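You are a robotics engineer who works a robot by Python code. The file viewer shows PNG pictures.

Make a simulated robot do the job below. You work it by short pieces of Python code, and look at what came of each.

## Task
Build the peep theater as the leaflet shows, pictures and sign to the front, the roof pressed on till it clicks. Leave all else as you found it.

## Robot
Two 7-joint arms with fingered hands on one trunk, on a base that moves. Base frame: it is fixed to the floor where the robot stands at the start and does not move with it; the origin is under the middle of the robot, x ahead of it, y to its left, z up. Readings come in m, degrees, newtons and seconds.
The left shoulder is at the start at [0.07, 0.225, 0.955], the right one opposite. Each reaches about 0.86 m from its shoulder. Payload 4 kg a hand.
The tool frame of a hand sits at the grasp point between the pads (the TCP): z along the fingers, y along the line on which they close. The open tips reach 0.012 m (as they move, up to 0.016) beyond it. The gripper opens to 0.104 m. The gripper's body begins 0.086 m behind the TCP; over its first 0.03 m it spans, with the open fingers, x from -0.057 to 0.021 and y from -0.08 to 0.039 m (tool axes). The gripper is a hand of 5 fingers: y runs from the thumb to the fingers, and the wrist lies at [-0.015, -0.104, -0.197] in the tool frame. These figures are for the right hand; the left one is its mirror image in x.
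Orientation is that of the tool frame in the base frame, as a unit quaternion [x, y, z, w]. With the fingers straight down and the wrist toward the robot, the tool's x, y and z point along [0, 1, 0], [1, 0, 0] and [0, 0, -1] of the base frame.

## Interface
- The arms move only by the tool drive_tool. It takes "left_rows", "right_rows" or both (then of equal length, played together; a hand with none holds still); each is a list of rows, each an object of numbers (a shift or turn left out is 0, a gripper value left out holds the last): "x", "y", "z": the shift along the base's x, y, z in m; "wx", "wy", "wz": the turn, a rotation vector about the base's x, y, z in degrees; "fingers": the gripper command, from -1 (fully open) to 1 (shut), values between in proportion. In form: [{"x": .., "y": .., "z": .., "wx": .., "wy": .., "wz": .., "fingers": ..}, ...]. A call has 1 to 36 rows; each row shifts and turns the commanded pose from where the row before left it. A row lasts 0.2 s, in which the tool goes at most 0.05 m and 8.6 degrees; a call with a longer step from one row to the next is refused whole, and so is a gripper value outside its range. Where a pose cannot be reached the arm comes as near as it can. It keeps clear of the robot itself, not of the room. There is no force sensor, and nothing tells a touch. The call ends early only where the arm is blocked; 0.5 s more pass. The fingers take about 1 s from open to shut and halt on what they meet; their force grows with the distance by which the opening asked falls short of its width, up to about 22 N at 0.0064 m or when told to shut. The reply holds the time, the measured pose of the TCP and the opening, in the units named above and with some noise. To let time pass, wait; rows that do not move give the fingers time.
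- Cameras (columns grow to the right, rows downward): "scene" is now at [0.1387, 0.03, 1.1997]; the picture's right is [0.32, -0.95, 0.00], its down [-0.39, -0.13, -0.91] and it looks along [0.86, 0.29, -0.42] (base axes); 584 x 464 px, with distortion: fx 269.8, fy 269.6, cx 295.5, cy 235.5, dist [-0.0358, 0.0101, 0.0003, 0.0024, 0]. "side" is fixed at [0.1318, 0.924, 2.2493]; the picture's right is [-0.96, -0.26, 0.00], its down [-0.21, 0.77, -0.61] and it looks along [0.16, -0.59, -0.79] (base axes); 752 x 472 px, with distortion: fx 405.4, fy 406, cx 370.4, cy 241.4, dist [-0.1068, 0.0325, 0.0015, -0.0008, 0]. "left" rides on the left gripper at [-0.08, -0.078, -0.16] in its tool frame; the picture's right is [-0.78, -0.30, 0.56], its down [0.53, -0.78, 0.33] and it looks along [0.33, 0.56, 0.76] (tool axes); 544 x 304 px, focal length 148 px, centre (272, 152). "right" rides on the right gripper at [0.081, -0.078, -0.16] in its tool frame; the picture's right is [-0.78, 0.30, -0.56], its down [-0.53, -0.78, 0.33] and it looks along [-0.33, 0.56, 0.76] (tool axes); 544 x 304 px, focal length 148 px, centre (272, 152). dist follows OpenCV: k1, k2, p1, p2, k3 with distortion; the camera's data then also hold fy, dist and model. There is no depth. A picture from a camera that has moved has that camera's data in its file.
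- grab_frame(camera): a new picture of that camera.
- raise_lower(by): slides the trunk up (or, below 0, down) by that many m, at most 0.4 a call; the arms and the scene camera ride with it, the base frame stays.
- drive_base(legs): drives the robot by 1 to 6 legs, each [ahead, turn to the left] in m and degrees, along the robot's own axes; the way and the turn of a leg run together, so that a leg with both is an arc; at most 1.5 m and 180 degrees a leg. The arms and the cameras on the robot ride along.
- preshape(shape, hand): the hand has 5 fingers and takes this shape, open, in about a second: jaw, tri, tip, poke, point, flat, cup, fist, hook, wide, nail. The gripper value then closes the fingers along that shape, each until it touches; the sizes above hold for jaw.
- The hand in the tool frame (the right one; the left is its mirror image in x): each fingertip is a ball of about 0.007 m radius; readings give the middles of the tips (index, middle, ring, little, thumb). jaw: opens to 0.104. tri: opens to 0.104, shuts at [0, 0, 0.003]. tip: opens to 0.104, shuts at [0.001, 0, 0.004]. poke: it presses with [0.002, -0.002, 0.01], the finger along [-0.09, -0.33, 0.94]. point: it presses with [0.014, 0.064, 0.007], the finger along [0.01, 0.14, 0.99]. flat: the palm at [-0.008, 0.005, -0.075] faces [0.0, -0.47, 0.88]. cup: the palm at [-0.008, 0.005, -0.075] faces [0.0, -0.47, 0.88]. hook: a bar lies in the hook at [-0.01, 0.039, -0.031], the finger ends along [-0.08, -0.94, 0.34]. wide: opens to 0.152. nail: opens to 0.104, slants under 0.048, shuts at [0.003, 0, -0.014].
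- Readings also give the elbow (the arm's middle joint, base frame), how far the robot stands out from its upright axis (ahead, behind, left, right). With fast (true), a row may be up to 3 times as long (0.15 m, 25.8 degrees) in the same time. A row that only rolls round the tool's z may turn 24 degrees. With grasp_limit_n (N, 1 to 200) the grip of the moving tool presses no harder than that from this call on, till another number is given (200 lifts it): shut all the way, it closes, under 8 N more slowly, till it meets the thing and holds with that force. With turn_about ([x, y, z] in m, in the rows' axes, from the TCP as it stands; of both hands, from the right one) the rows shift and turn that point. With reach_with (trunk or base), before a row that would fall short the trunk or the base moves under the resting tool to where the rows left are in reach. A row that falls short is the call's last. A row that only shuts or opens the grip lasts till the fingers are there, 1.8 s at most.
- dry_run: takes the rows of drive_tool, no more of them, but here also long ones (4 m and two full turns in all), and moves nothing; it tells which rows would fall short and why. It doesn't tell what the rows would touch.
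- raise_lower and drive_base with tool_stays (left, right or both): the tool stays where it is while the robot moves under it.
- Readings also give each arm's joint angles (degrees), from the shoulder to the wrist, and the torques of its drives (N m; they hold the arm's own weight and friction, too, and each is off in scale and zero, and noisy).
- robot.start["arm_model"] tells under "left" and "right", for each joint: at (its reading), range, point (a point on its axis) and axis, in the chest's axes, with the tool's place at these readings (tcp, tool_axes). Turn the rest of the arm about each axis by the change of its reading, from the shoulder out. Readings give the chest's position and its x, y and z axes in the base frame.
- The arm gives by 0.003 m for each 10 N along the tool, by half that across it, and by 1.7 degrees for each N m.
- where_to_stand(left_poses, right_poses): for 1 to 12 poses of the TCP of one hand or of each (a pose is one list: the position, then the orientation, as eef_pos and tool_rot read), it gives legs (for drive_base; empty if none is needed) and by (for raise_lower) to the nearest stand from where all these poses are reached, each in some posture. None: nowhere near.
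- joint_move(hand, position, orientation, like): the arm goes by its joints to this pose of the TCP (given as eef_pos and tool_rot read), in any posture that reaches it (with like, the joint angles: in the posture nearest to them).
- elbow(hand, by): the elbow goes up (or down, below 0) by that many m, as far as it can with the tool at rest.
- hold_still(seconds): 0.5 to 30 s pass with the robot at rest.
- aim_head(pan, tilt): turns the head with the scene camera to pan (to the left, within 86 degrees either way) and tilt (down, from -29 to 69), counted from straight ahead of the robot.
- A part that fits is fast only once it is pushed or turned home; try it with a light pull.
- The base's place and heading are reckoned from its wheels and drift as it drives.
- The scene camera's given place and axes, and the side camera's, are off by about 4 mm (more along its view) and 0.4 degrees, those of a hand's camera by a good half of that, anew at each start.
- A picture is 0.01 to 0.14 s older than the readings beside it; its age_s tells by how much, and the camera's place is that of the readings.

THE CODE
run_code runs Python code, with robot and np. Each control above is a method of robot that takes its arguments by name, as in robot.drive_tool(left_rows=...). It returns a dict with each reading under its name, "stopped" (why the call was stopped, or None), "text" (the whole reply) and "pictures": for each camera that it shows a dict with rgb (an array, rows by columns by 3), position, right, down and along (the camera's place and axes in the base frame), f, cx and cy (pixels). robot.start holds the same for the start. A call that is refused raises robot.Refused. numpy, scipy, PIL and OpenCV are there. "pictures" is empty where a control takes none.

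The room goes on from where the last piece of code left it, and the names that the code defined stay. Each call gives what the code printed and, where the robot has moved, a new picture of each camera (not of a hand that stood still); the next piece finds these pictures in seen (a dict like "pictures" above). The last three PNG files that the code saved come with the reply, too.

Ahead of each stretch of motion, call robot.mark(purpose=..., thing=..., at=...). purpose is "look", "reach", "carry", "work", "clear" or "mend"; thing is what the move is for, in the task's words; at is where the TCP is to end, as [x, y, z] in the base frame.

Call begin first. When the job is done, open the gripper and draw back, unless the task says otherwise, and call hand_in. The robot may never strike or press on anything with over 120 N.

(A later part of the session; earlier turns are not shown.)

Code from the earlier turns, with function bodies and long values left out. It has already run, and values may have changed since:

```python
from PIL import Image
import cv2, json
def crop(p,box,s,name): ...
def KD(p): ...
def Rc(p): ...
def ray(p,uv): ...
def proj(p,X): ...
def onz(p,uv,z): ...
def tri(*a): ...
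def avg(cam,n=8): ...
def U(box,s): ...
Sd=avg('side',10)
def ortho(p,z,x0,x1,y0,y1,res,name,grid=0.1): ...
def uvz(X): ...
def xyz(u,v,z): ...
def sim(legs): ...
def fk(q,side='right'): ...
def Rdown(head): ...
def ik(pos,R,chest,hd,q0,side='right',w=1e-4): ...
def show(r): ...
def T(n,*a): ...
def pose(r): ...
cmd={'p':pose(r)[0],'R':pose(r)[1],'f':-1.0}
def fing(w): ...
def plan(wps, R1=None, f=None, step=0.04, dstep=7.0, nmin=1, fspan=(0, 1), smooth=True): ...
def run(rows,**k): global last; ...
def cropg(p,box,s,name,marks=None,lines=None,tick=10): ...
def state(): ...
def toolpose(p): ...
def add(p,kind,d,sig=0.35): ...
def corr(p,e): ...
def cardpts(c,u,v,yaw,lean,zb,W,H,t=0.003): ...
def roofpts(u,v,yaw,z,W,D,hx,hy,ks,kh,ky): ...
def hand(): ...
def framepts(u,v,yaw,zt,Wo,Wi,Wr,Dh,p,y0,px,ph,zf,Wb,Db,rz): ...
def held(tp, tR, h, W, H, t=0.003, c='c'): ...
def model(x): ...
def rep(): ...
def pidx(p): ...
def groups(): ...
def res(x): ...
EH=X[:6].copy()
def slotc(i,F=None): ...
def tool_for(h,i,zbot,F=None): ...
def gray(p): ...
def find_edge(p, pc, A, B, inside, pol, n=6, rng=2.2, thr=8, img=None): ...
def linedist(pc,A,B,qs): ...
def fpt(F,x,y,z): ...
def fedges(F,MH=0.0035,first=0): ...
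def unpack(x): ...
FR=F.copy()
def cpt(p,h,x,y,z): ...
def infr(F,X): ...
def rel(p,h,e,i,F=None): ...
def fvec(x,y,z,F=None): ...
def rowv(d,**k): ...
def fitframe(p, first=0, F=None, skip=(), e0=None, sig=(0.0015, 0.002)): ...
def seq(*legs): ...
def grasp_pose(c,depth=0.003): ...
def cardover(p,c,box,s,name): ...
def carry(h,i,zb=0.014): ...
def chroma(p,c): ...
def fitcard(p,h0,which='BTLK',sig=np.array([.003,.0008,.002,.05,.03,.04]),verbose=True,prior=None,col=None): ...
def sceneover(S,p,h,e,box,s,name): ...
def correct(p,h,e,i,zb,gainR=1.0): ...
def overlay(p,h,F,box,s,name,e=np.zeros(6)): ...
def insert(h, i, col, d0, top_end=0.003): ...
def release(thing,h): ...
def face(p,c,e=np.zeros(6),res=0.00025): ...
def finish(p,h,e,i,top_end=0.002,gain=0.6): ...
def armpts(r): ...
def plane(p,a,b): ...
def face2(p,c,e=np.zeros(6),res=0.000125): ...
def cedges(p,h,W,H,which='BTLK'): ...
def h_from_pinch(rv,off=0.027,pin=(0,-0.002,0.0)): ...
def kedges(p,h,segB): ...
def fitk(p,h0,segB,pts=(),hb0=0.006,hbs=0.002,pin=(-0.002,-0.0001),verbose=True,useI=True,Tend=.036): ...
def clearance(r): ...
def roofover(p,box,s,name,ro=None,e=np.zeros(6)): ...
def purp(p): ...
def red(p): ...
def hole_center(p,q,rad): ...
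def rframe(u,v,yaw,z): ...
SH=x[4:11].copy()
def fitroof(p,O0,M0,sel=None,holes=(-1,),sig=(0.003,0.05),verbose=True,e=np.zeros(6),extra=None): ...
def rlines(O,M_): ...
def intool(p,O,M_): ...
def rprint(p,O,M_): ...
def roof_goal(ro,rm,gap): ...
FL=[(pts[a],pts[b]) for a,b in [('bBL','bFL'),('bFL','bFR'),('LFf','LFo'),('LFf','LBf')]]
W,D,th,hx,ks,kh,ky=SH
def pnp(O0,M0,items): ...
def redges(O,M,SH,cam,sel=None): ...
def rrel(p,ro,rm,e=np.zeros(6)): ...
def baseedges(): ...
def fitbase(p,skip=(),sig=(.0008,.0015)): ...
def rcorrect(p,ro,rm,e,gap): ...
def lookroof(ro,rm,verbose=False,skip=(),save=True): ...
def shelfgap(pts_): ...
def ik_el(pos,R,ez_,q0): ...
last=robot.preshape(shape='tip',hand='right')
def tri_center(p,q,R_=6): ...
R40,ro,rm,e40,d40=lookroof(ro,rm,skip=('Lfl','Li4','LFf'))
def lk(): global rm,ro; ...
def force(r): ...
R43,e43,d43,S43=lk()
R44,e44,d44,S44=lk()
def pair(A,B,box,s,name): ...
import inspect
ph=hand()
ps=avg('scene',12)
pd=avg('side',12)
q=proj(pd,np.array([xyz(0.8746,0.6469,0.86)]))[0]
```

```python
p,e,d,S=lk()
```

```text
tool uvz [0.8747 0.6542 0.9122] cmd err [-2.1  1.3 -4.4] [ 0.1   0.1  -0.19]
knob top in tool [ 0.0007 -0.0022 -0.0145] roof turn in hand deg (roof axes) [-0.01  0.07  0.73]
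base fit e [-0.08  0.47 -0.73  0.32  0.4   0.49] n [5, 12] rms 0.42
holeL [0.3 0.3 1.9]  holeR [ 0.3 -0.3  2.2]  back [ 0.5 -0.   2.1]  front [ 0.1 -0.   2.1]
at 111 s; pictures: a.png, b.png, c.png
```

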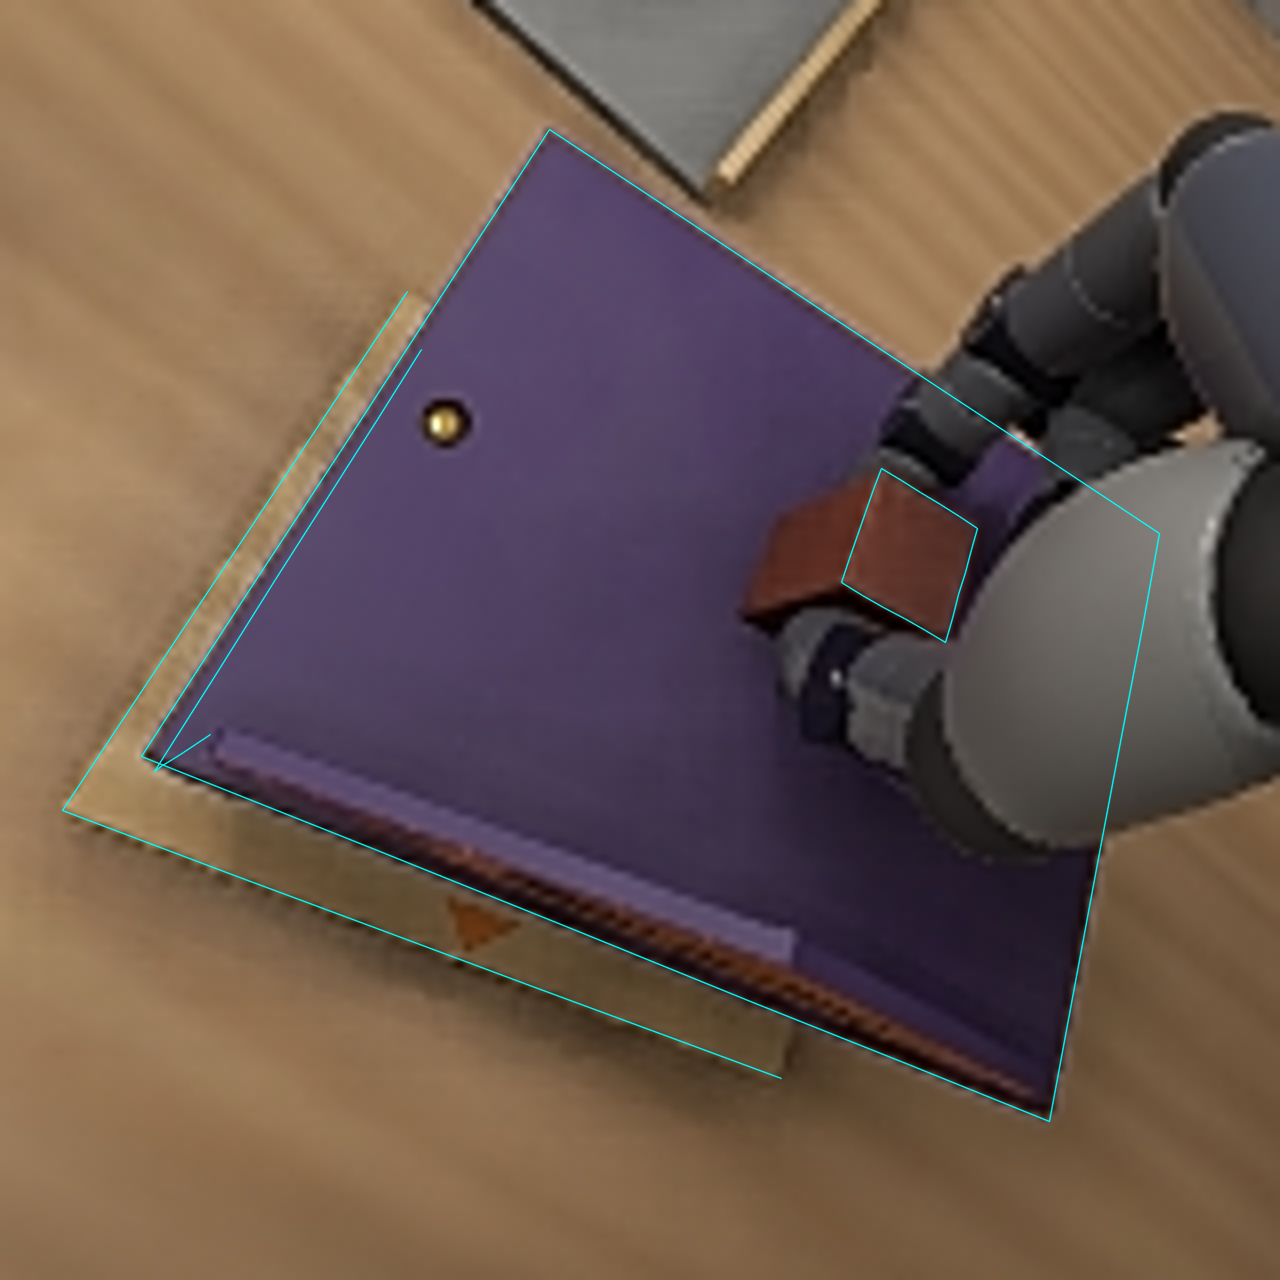

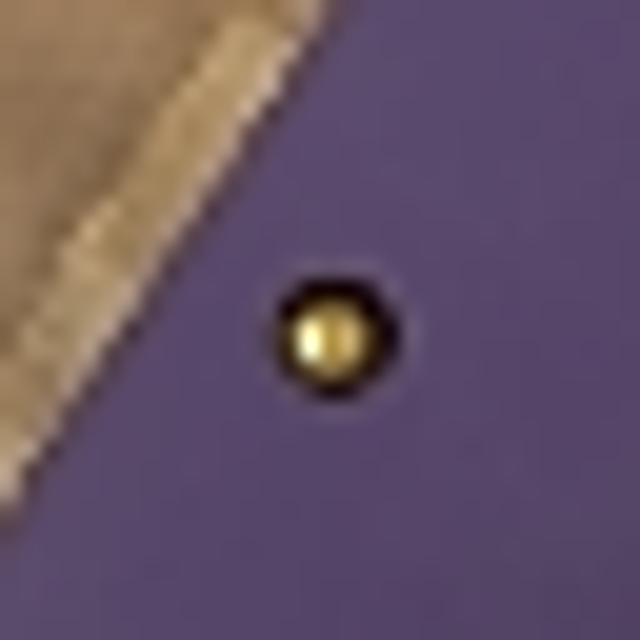

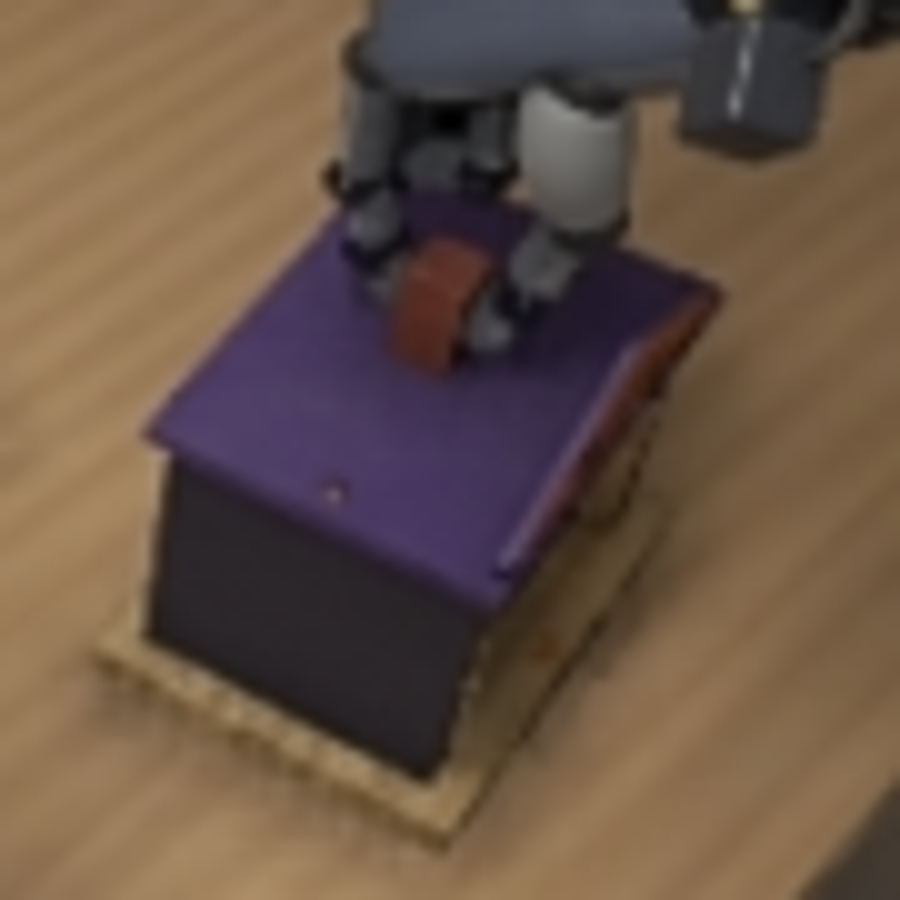

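```python
print('FR',np.round(FR,4)); print('SH',np.round(SH,4))
tiles=[]
for nm in ['R36','R37','R38','R39','R40','R41','R42','R43','R44']:
    P=globals()[nm]; pc=corr(P,EH); q=proj(pc,fpt(FR,-hx,0,FR[3]+0.006))[0]; print(nm,uvz(P['tp']),q.round(1))
    q=q.round().astype(int)
    im=Image.fromarray(P['rgb']).crop((q[0]-12,q[1]-12,q[0]+12,q[1]+12)).resize((360,360),Image.BICUBIC); tiles.append(np.array(im))
Image.fromarray(np.vstack([np.hstack(tiles[i*3:i*3+3]) for i in range(3)])).save('a.png')
S45=avg('scene',30); Sd45=avg('side',30)
print(uvz(S45['position']),uvz(Sd45['position']))
q=proj(S45,fpt(FR,-hx,0,FR[3]+0.006))[0]; print(q)
cropg(S45,(328,212,378,252),24,'b.png')
cropg(Sd45,(200,208,245,244),26,'c.png')
```

```text
FR [0.8746 0.6469 0.1374 0.8868 0.0702 0.0614 0.0555 0.0503 0.024  0.     0.0661 0.0008 0.7972 0.0799 0.0615 0.    ]
SH [0.1522 0.1126 0.004  0.0658 0.0098 0.0341 0.0041]
R36 [0.8704 0.6488 0.958 ] [213.8 167.4]
R37 [0.8741 0.6477 0.9208] [210.2 178.4]
R38 [0.8742 0.6473 0.9208] [210.2 178.1]
R39 [0.8739 0.6533 0.9257] [212.6 165.6]
R40 [0.8765 0.654  0.918 ] [212.  163.3]
R41 [0.8737 0.6543 0.9138] [214.6 163.8]
R42 [0.8744 0.6528 0.9127] [215.1 162.3]
R43 [0.8748 0.6543 0.9108] [214.5 162.7]
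R44 [0.8747 0.6542 0.9122] [214.3 162.9]
[0.3341 0.3938 1.4399] [-0.465   0.8093  2.2493]
[350.6996 229.7419]
at 111 s; pictures: a.png, b.png, c.png
```

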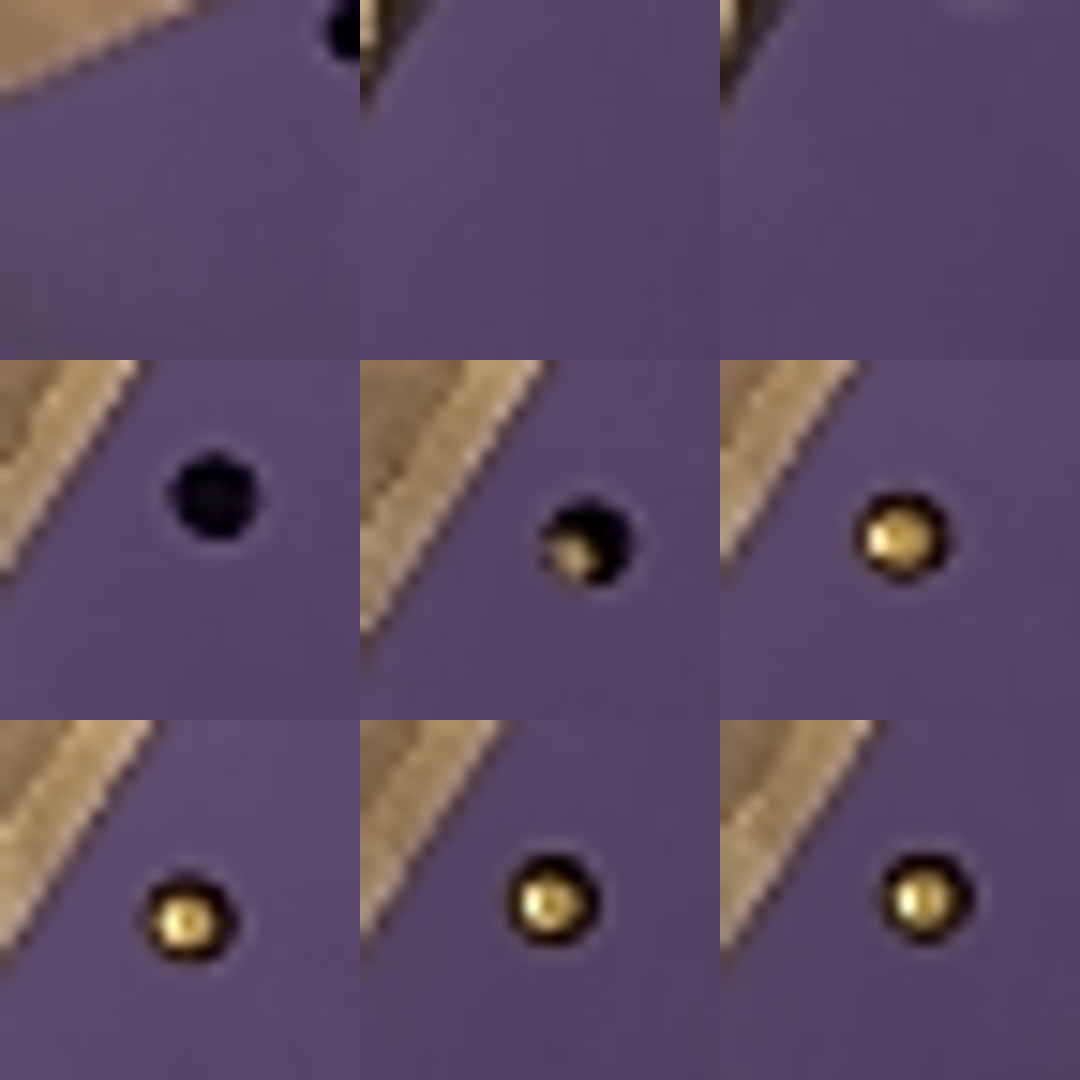

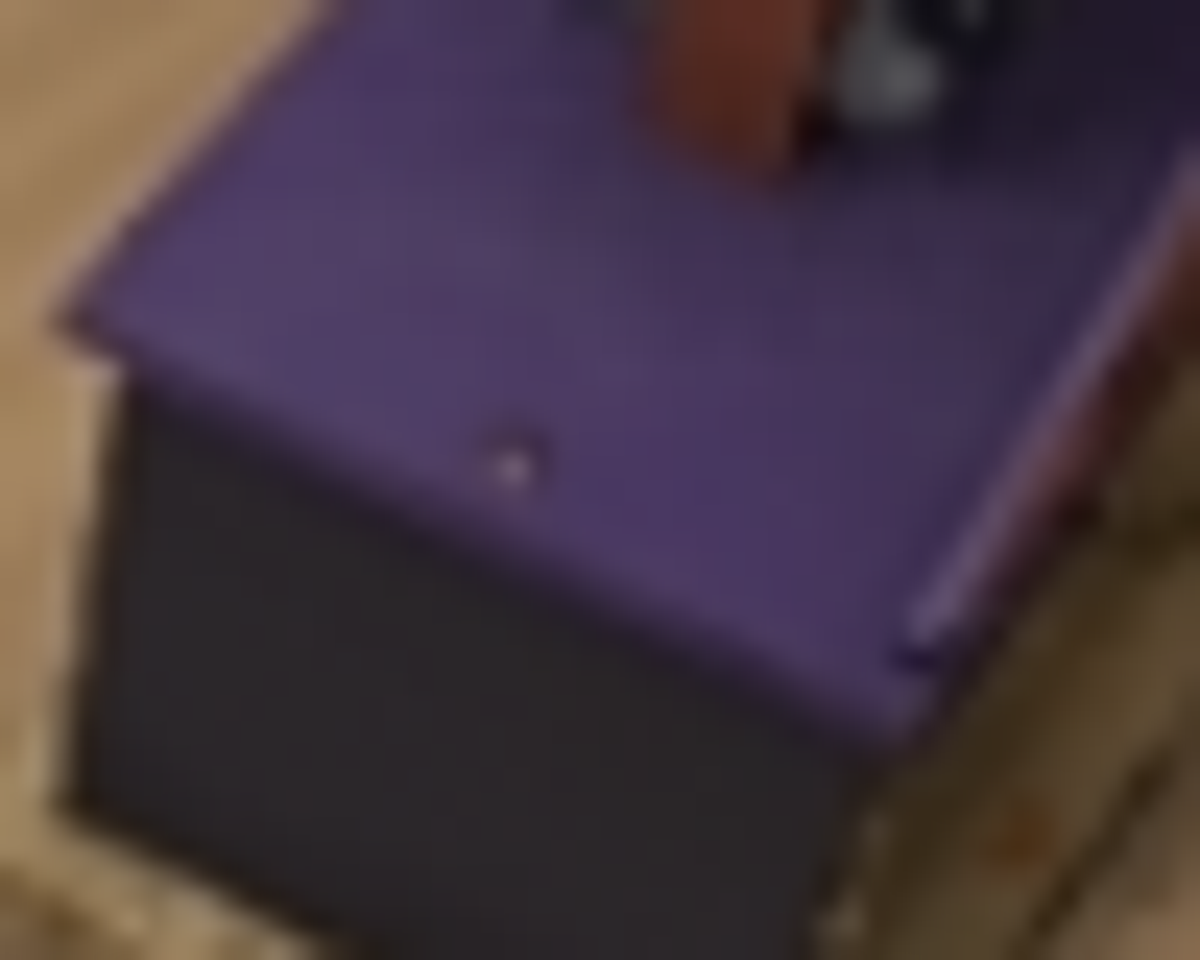

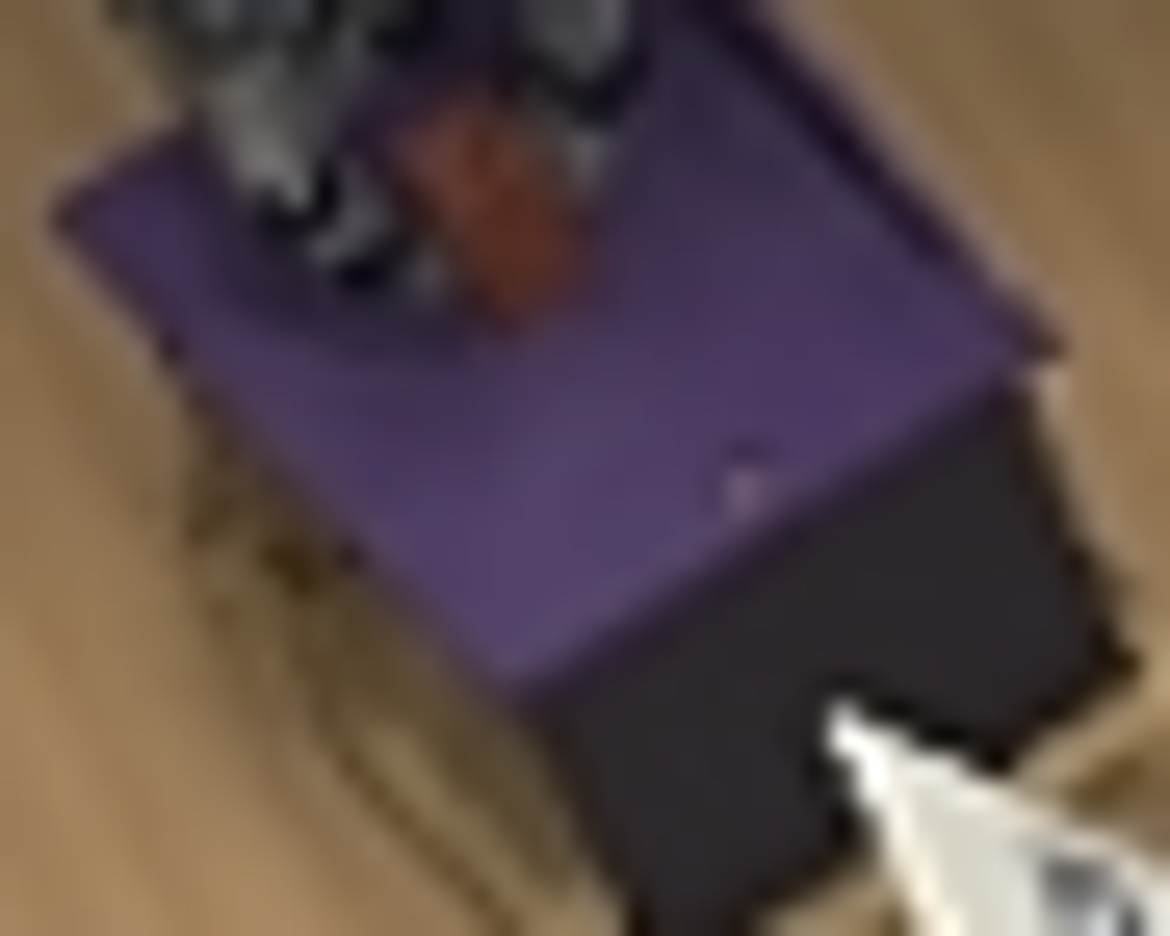

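```python
def prof(P,y0,y1):
    # bin raw pixels by the height at which their ray meets the plane of the roof's left edge
    o=[]
    c=proj(P,fpt(FR,-W/2,0,0.89))[0].round().astype(int)
    n=fvec(1,0,0); A=fpt(FR,-W/2,0,0.89); C=np.array(P['position'])
    for yy in range(c[1]-25,c[1]+25):
        for xx in range(c[0]-25,c[0]+25):
            r=ray(P,(xx,yy)); r=r[1] if isinstance(r,tuple) else r
            r=np.ravel(r); X=C+r*((A-C)@n)/(r@n); l=infr(FR,X)
            if y0<l[1]<y1 and abs(l[2]-0.888)<0.02: o.append((l[1],l[2],*P['rgb'][yy,xx]))
    return np.array(o)
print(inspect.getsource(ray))
import matplotlib; matplotlib.use('Agg'); import matplotlib.pyplot as plt
```

```text
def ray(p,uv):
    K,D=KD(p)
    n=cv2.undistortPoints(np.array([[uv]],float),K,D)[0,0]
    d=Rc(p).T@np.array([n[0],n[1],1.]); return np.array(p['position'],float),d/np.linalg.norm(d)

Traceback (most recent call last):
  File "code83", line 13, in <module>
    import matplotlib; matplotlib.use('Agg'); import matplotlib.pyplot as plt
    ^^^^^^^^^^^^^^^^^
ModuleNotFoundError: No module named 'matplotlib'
at 111 s; pictures: none, as the robot has not moved
```

```python
for P in (S45,Sd45):
    o=prof(P,-0.04,0.045); o=o[np.abs(o[:,0])>0.008]
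    for z0 in np.arange(0.876,0.902,0.001):
        m=(o[:,1]>=z0)&(o[:,1]<z0+0.001)
        if m.sum(): print(round(z0+.0005,4),m.sum(),o[m,2:].mean(0).round(1))
    print()
```

```text
0.8765 5 [39.2 32.6 41.4]
0.8775 7 [38.1 30.7 41.3]
0.8785 5 [40.4 32.4 45. ]
0.8795 7 [41.  32.1 47.1]
0.8805 3 [45.3 36.  52.7]
0.8815 10 [48.9 37.9 57.8]
0.8825 2 [53.  41.5 63. ]
0.8835 10 [55.7 42.9 68. ]
0.8855 11 [61.5 47.2 76.9]
0.8865 2 [63.  48.  80.5]
0.8875 9 [70.2 54.8 88.2]
0.8885 5 [71.8 55.8 91.6]
0.8895 6 [78.5 62.8 98.8]
0.8905 5 [74.  57.6 95.6]
0.8915 6 [ 80.   64.2 101.3]
0.8925 5 [73.8 57.2 96.8]
0.8935 6 [ 80.   64.3 102.7]
0.8945 8 [74.2 57.5 97.1]
0.8955 6 [ 77.2  61.2 100.2]
0.8965 6 [75.8 59.3 99.8]
0.8975 7 [75.4 58.7 98.9]
0.8985 7 [ 76.9  60.7 100.6]
0.8995 6 [73.3 56.5 97.3]
0.9005 5 [ 78.8  63.2 102.4]
0.9015 5 [71.6 54.8 95.8]
0.9025 6 [ 78.7  62.7 102.3]

0.8765 3 [43.7 38.  44.3]
0.8775 2 [42.5 36.  44. ]
0.8785 3 [41.7 35.7 44.3]
0.8795 2 [42. 34. 45.]
0.8805 3 [40.3 33.  44. ]
0.8815 2 [45. 36. 50.]
0.8825 2 [44.  35.5 50. ]
0.8835 2 [45.  35.5 52. ]
0.8845 2 [45.  35.5 53. ]
0.8855 3 [50.3 39.3 59. ]
0.8865 3 [52.3 40.7 62.3]
0.8875 3 [55.3 43.3 67.3]
0.8885 2 [66. 53. 79.]
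0.8895 3 [63.  49.7 76.7]
0.8905 2 [72.  58.5 87.5]
0.8915 2 [70.  56.  86.5]
0.8925 2 [81.5 66.5 98.5]
0.8935 3 [76.  61.3 94.7]
0.8945 2 [ 82.5  67.  101. ]
0.8955 3 [78.  62.3 97.3]
0.8965 3 [78.3 62.3 99. ]
0.8975 2 [ 83.5  68.5 105.5]
0.8985 2 [74.  57.5 95.5]
0.8995 3 [ 81.7  65.3 101.7]
0.9005 2 [72.5 56.5 94.5]
0.9015 2 [ 82.   66.5 105. ]
0.9025 4 [ 77.8  61.5 100.2]
at 111 s; pictures: none, as the robot has not moved
```

```python
print(shelfgap(armpts(last)))
p0=cmd['p'].copy()
rows=seq([rowv([0,0,-.0036])],[dict(fingers=fing(0.04))],
         lambda:plan([cmd['p']+[0,0,0.055],xyz(0.81,0.70,1.03)],f=-1,step=0.03,fspan=(0.35,1)))
print(len(rows)); 
for r in rows: print({k:round(v,4) for k,v in r.items()})
print(robot.dry_run(right_rows=rows)['text'][:600])
```

```text
0.07159339456468661
9
{'x': 0.0, 'y': 0.0, 'z': -0.0036}
{'fingers': 0.2308}
{'x': 0.0, 'y': 0.0, 'z': 0.0152, 'wx': 0.0, 'wy': 0.0, 'wz': 0.0, 'fingers': 0.2308}
{'x': -0.0004, 'y': 0.0014, 'z': 0.0218, 'wx': 0.0, 'wy': 0.0, 'wz': 0.0, 'fingers': 0.2308}
{'x': -0.0031, 'y': 0.0104, 'z': 0.0231, 'wx': 0.0, 'wy': 0.0, 'wz': 0.0, 'fingers': 0.082}
{'x': -0.0057, 'y': 0.0189, 'z': 0.0186, 'wx': 0.0, 'wy': 0.0, 'wz': 0.0, 'fingers': -0.1885}
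{'x': -0.0059, 'y': 0.0194, 'z': 0.016, 'wx': 0.0, 'wy': 0.0, 'wz': 0.0, 'fingers': -0.459}
{'x': -0.005, 'y': 0.0167, 'z': 0.0132, 'wx': 0.0, 'wy': 0.0, 'wz': 0.0, 'fingers': -0.7295}
{'x': -0.0035, 'y': 0.0116, 'z': 0.0092, 'wx': 0.0, 'wy': 0.0, 'wz': 0.0, 'fingers': -1.0}
every row is in reach
right fingertips at the last pose, as now bent (base frame): [[1.072, 0.065, 1.025], [1.073, 0.048, 1.087], [1.086, 0.038, 1.095], [1.095, 0.03, 1.1], [1.057, 0.04, 1.026]]
at 111 s; pictures: scene, side
```

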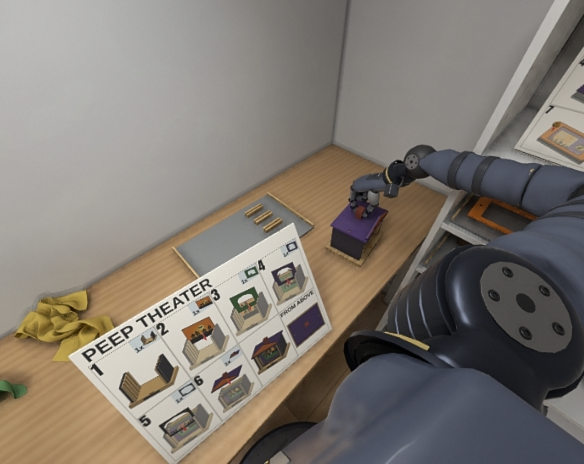

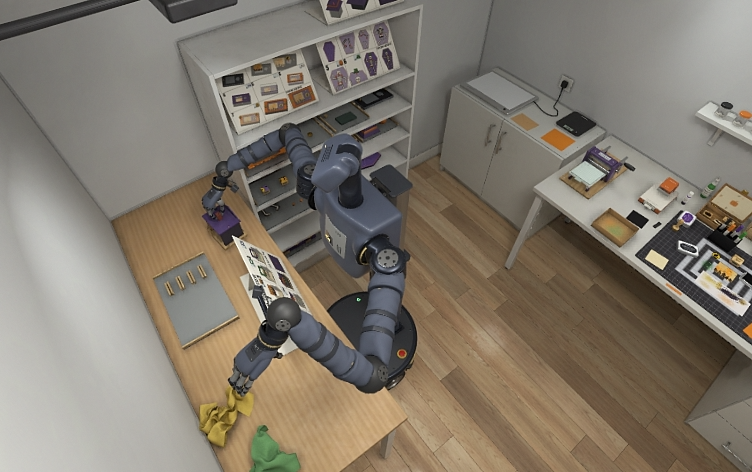

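```python
robot.mark(purpose='clear',thing='roof',at=xyz(0.81,0.70,1.03).tolist())
r=run(rows)
print(shelfgap(armpts(last)))
R46=hand(); Image.fromarray(R46['rgb']).resize((1632,912),Image.BICUBIC).save('h.png')
S46=avg('scene',16); cropg(S46,(316,182,406,272),10,'s.png')
Sd46=avg('side',16); cropg(Sd46,(177,177,267,267),10,'d.png')
```

```text
stopped None t 114.6
R pos [1.0669, 0.0532, 1.0286] uvz [0.808  0.6988 1.0286] rot [0.269, 0.963, -0.001, 0.003] w 0.0935
q [102.0, 104.1, -100.0, 107.2, 90.8, -55.7, -5.8] elbow uvz [0.8253 0.2884 1.2147] chest [0.3937, 0.058, 1.2315] base [0.3929, 0.0562, 50.6]
cmd uvz [0.81 0.7  1.03] err mm [-2.  -1.2 -1.4] deg [-0.04 -0.01 -0.28]
tips [[0.0001, 0.0537, 0.0037], [-0.008, -0.0046, -0.0464], [-0.0249, -0.0065, -0.0561], [-0.036, -0.008, -0.062], [0.0003, -0.0587, 0.0014]]
0.1250075710038778
tool uvz [0.808  0.6983 1.0289] cmd err [-2.  -1.7 -1.1] [-0.01  0.07 -0.22]
at 124 s; pictures: scene, right, side, h.png, s.png, d.png
```

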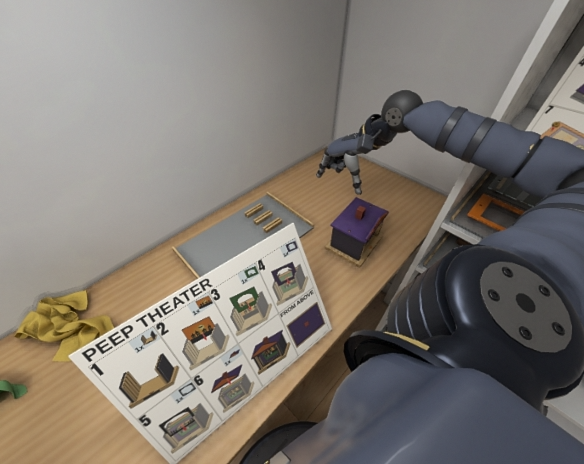

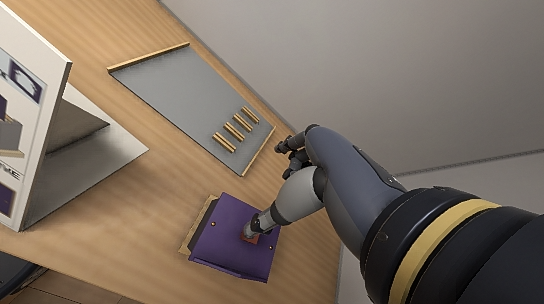

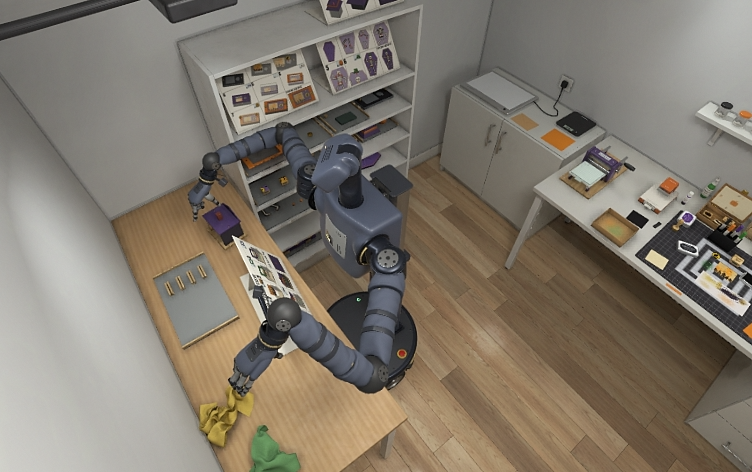

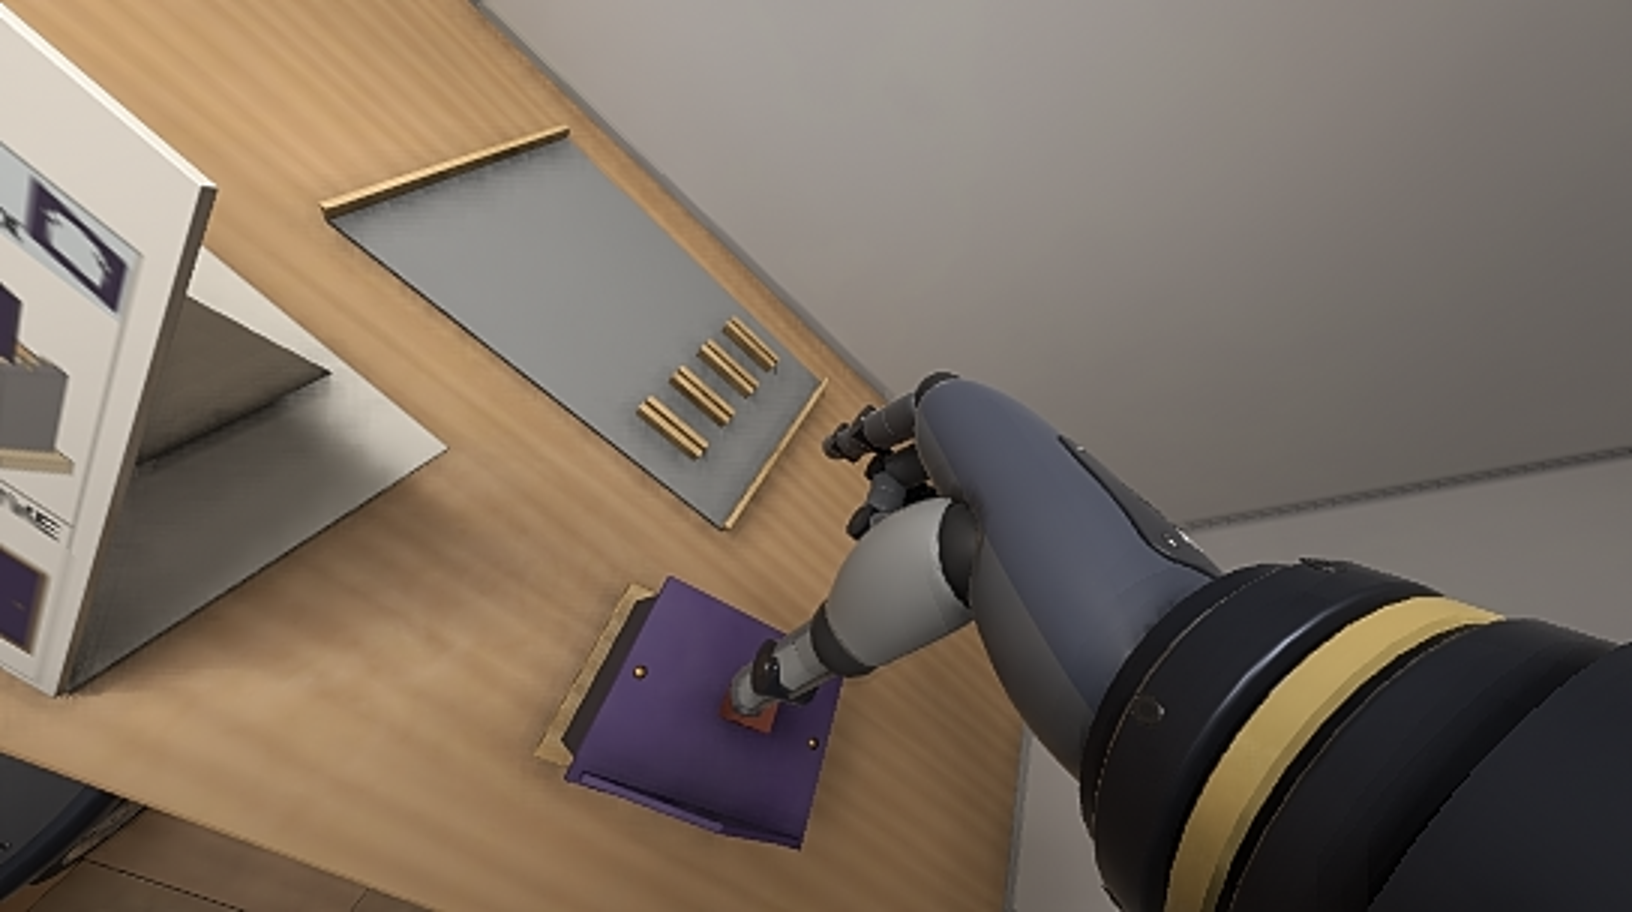

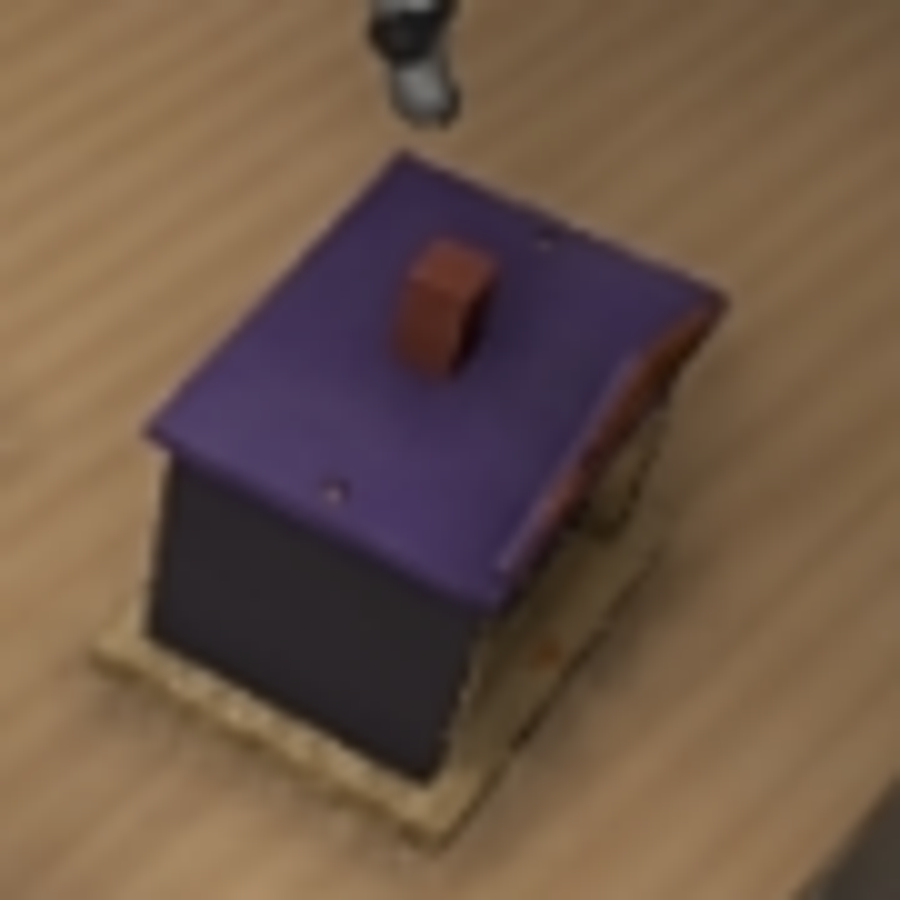

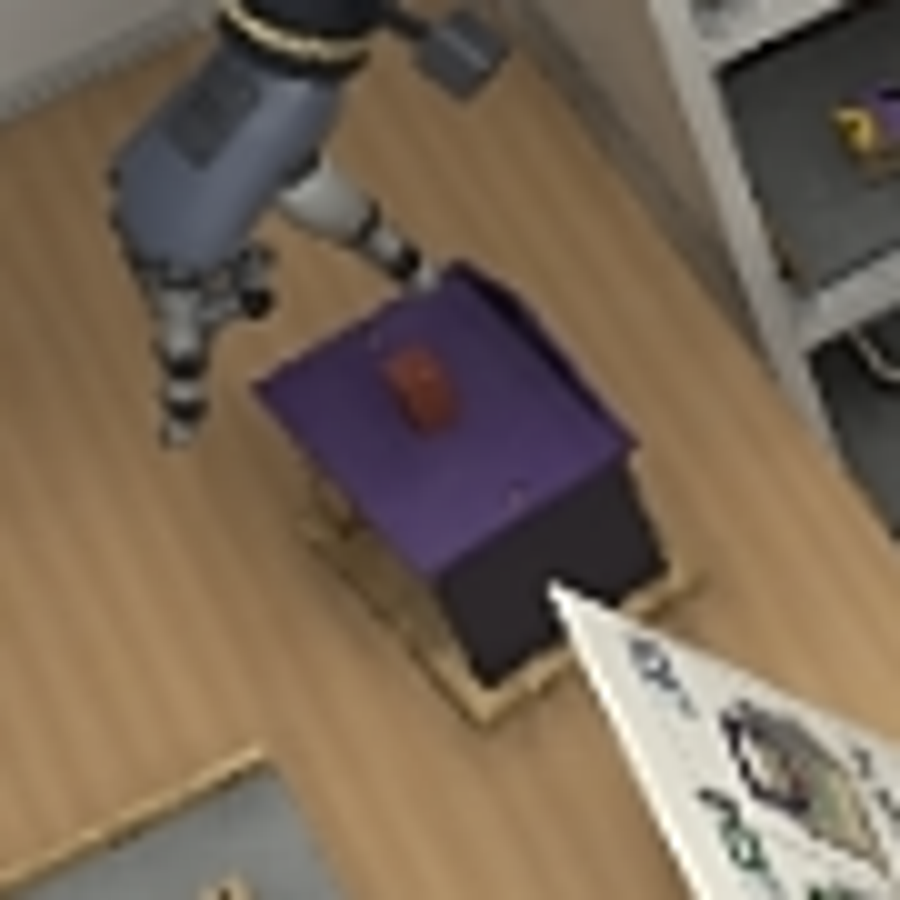

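```python
cropg(S46,(60,215,345,464),5,'a.png')
cropg(R46,(170,180,300,295),9,'b.png')
Image.fromarray(np.hstack([Sd['rgb'][100:472,80:480],Sd46['rgb'][100:472,80:480]])).resize((1600,744),Image.BICUBIC).save('c.png')
```

```text
at 124 s; pictures: a.png, b.png, c.png
```

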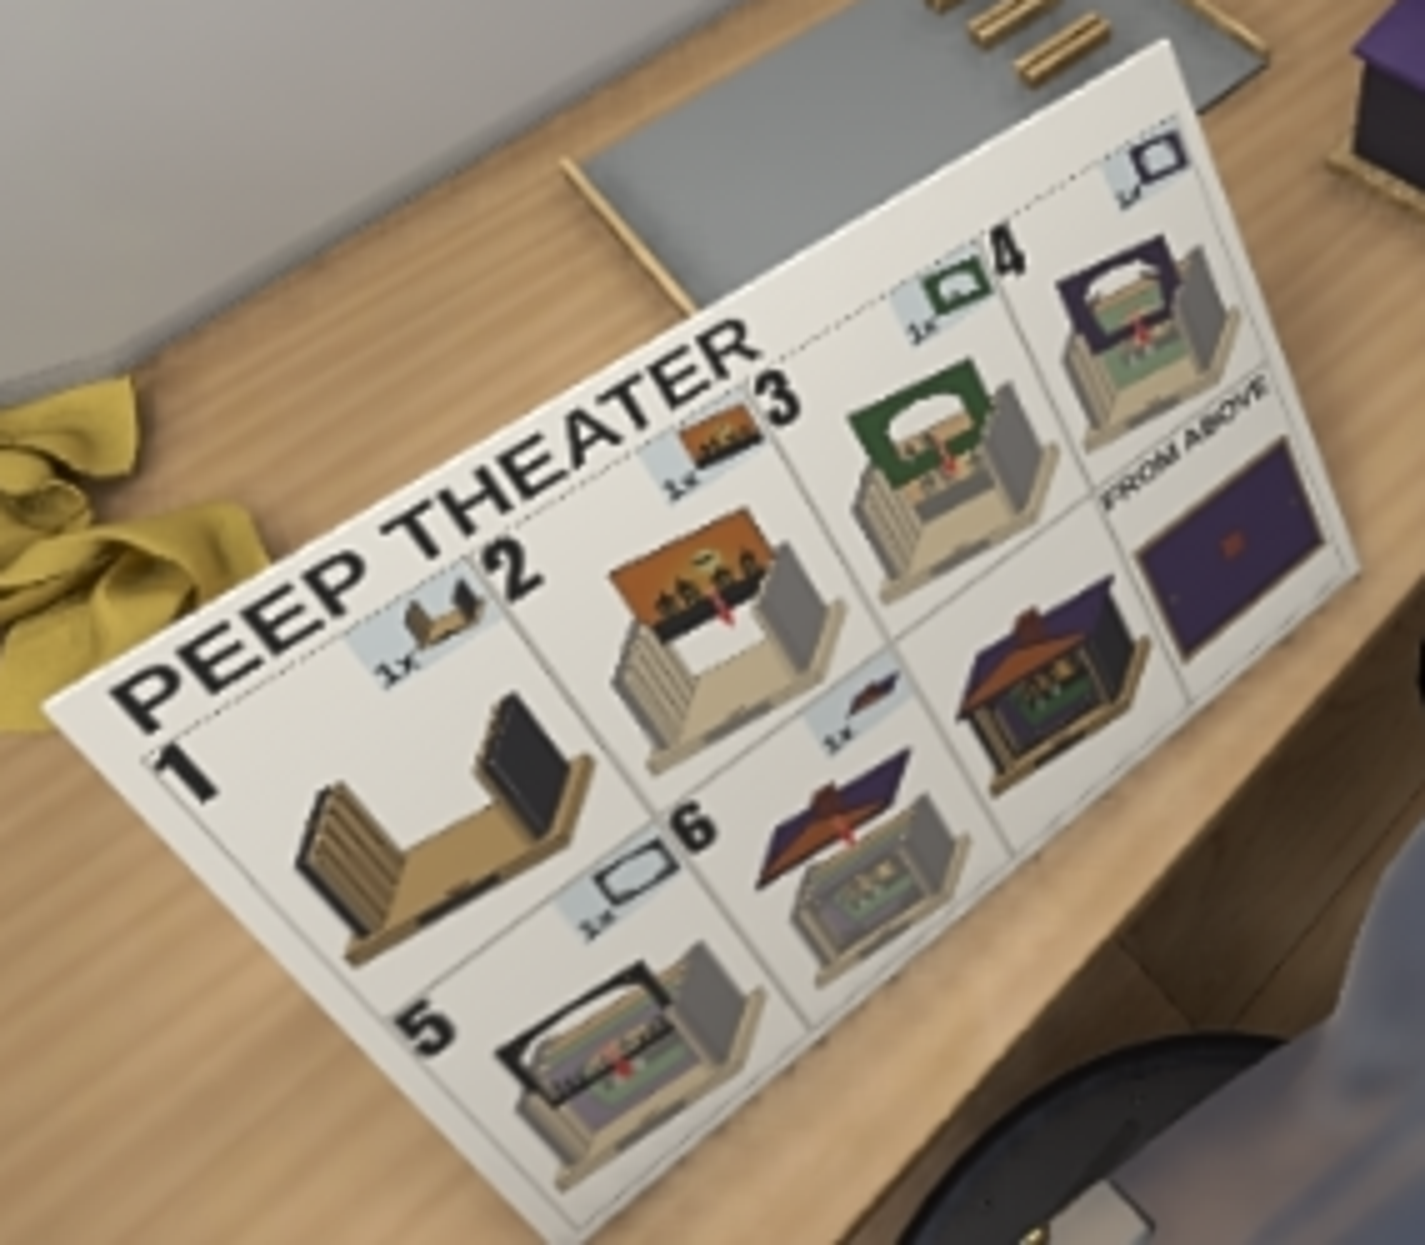

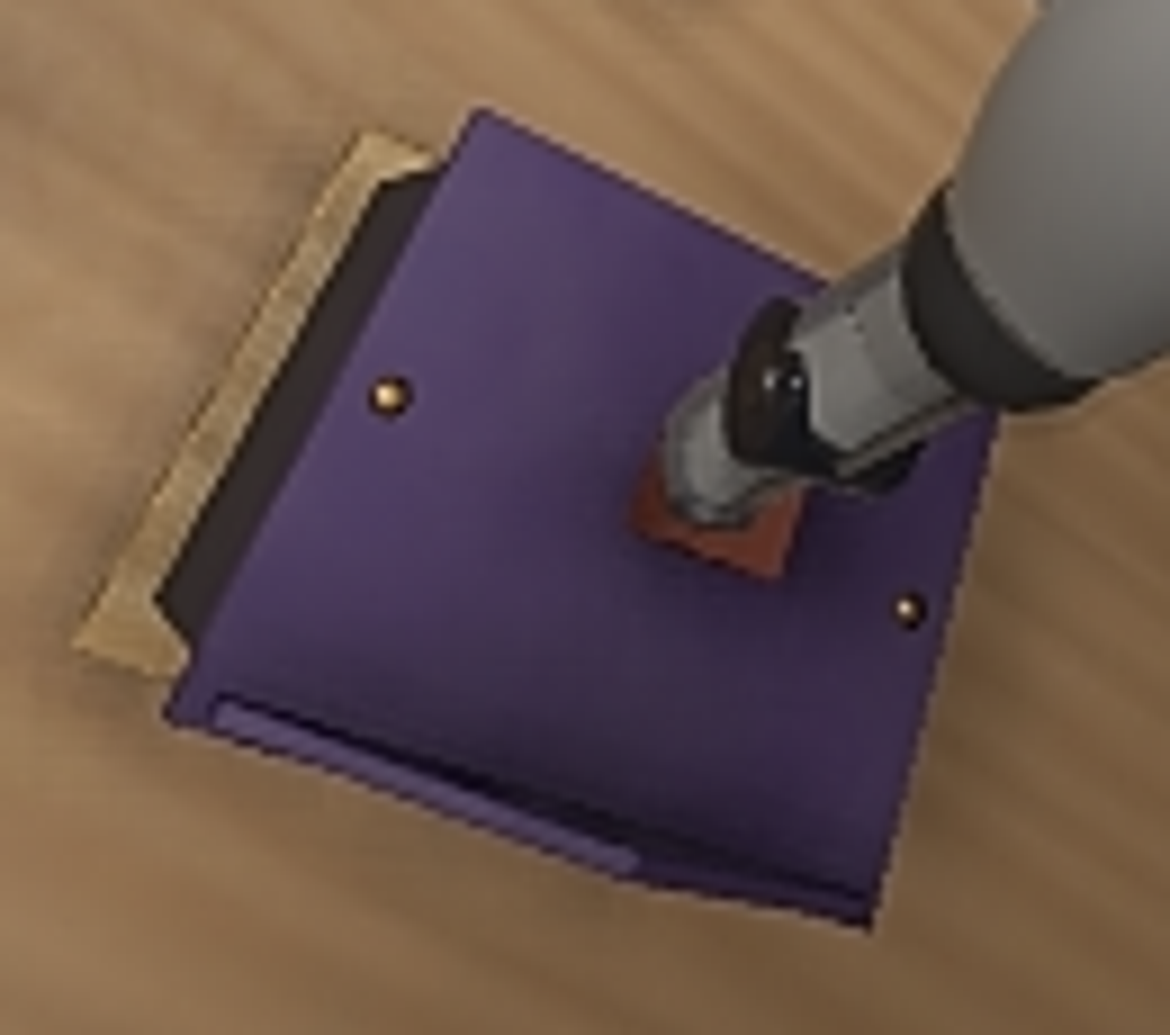

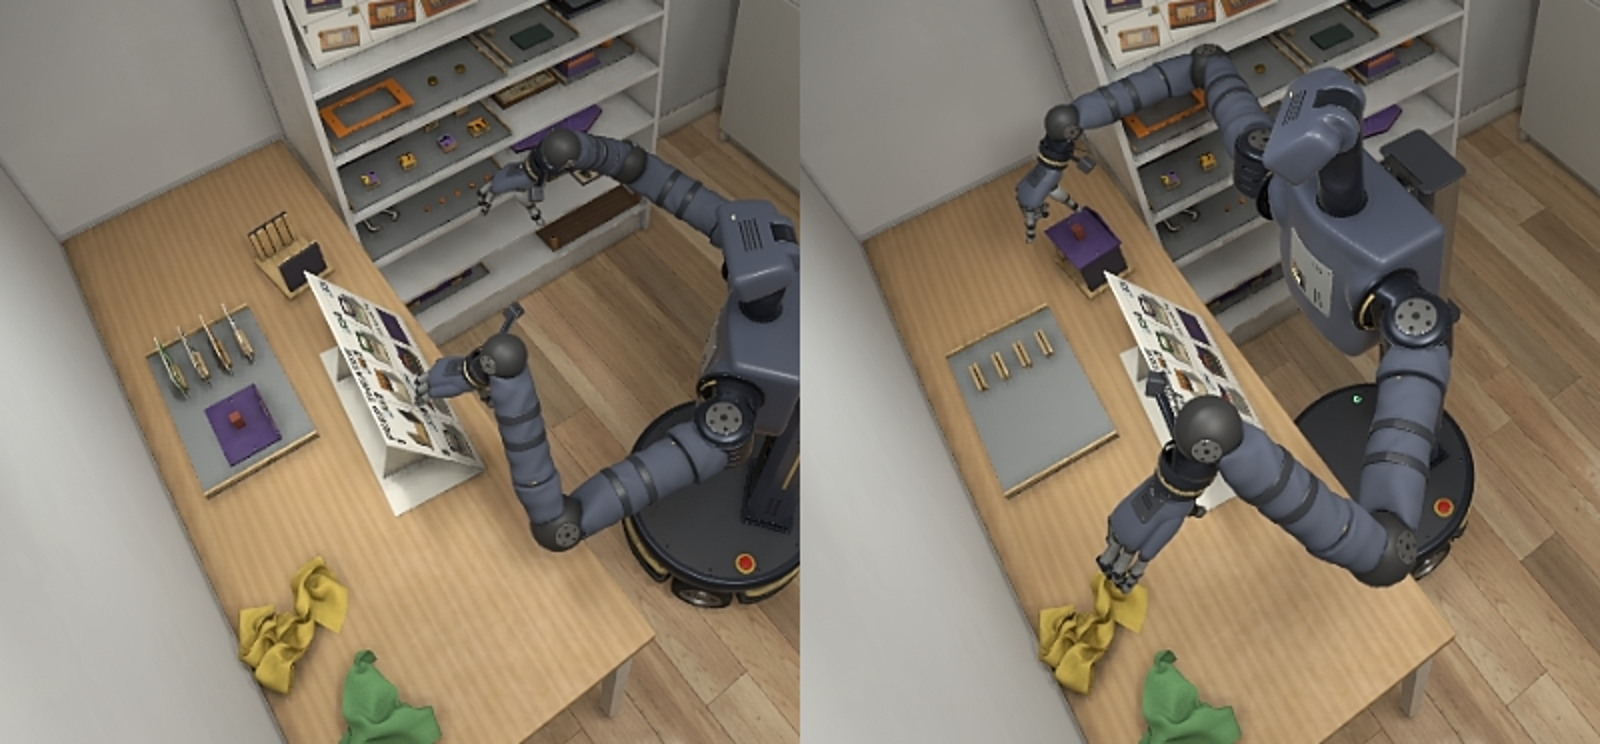

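```python
O0=fpt(FR,0,0,FR[3]+0.006); M0=np.stack([fvec(1,0,0),fvec(0,1,0),[0,0,1]],1)
O,M_=fitroof(R46,O0,M0,sel=('back','right'),holes=(-1,1),sig=(.003,.03),verbose=True)
for nm,l in (('L',(-hx,0,0)),('R',(hx,0,0)),('back',(0,.05,0)),('front',(0,-.05,0))):
    print(nm,((infr(FR,O+M_@np.array(l))-[0,0,FR[3]])*1000).round(1))
L,mk=rlines(O0,M0); cropg(corr(R46,EH),(170,180,300,295),9,'b.png',lines=L+FL)
```

```text
back [ 0.4  0.  -0.  -0.  -0.1 -0.   0. ]
right [ 0.4  0.1 -0.  -0.1 -0.1 -0.3 -0.4]
holes [array([0.04, 0.08]), array([-3.23, -0.08])] x [-0.0104 -0.0033  0.0031 -0.0148 -0.2044 -0.071 ] sd [0.0004 0.0003 0.0013 0.0277 0.0322 0.0042]
L [-74.6   1.3  -4.2]
R [53.9 -7.8 22.5]
back [-6.8 46.6  8.8]
front [-14.  -53.1   9.5]
at 124 s; pictures: b.png
```

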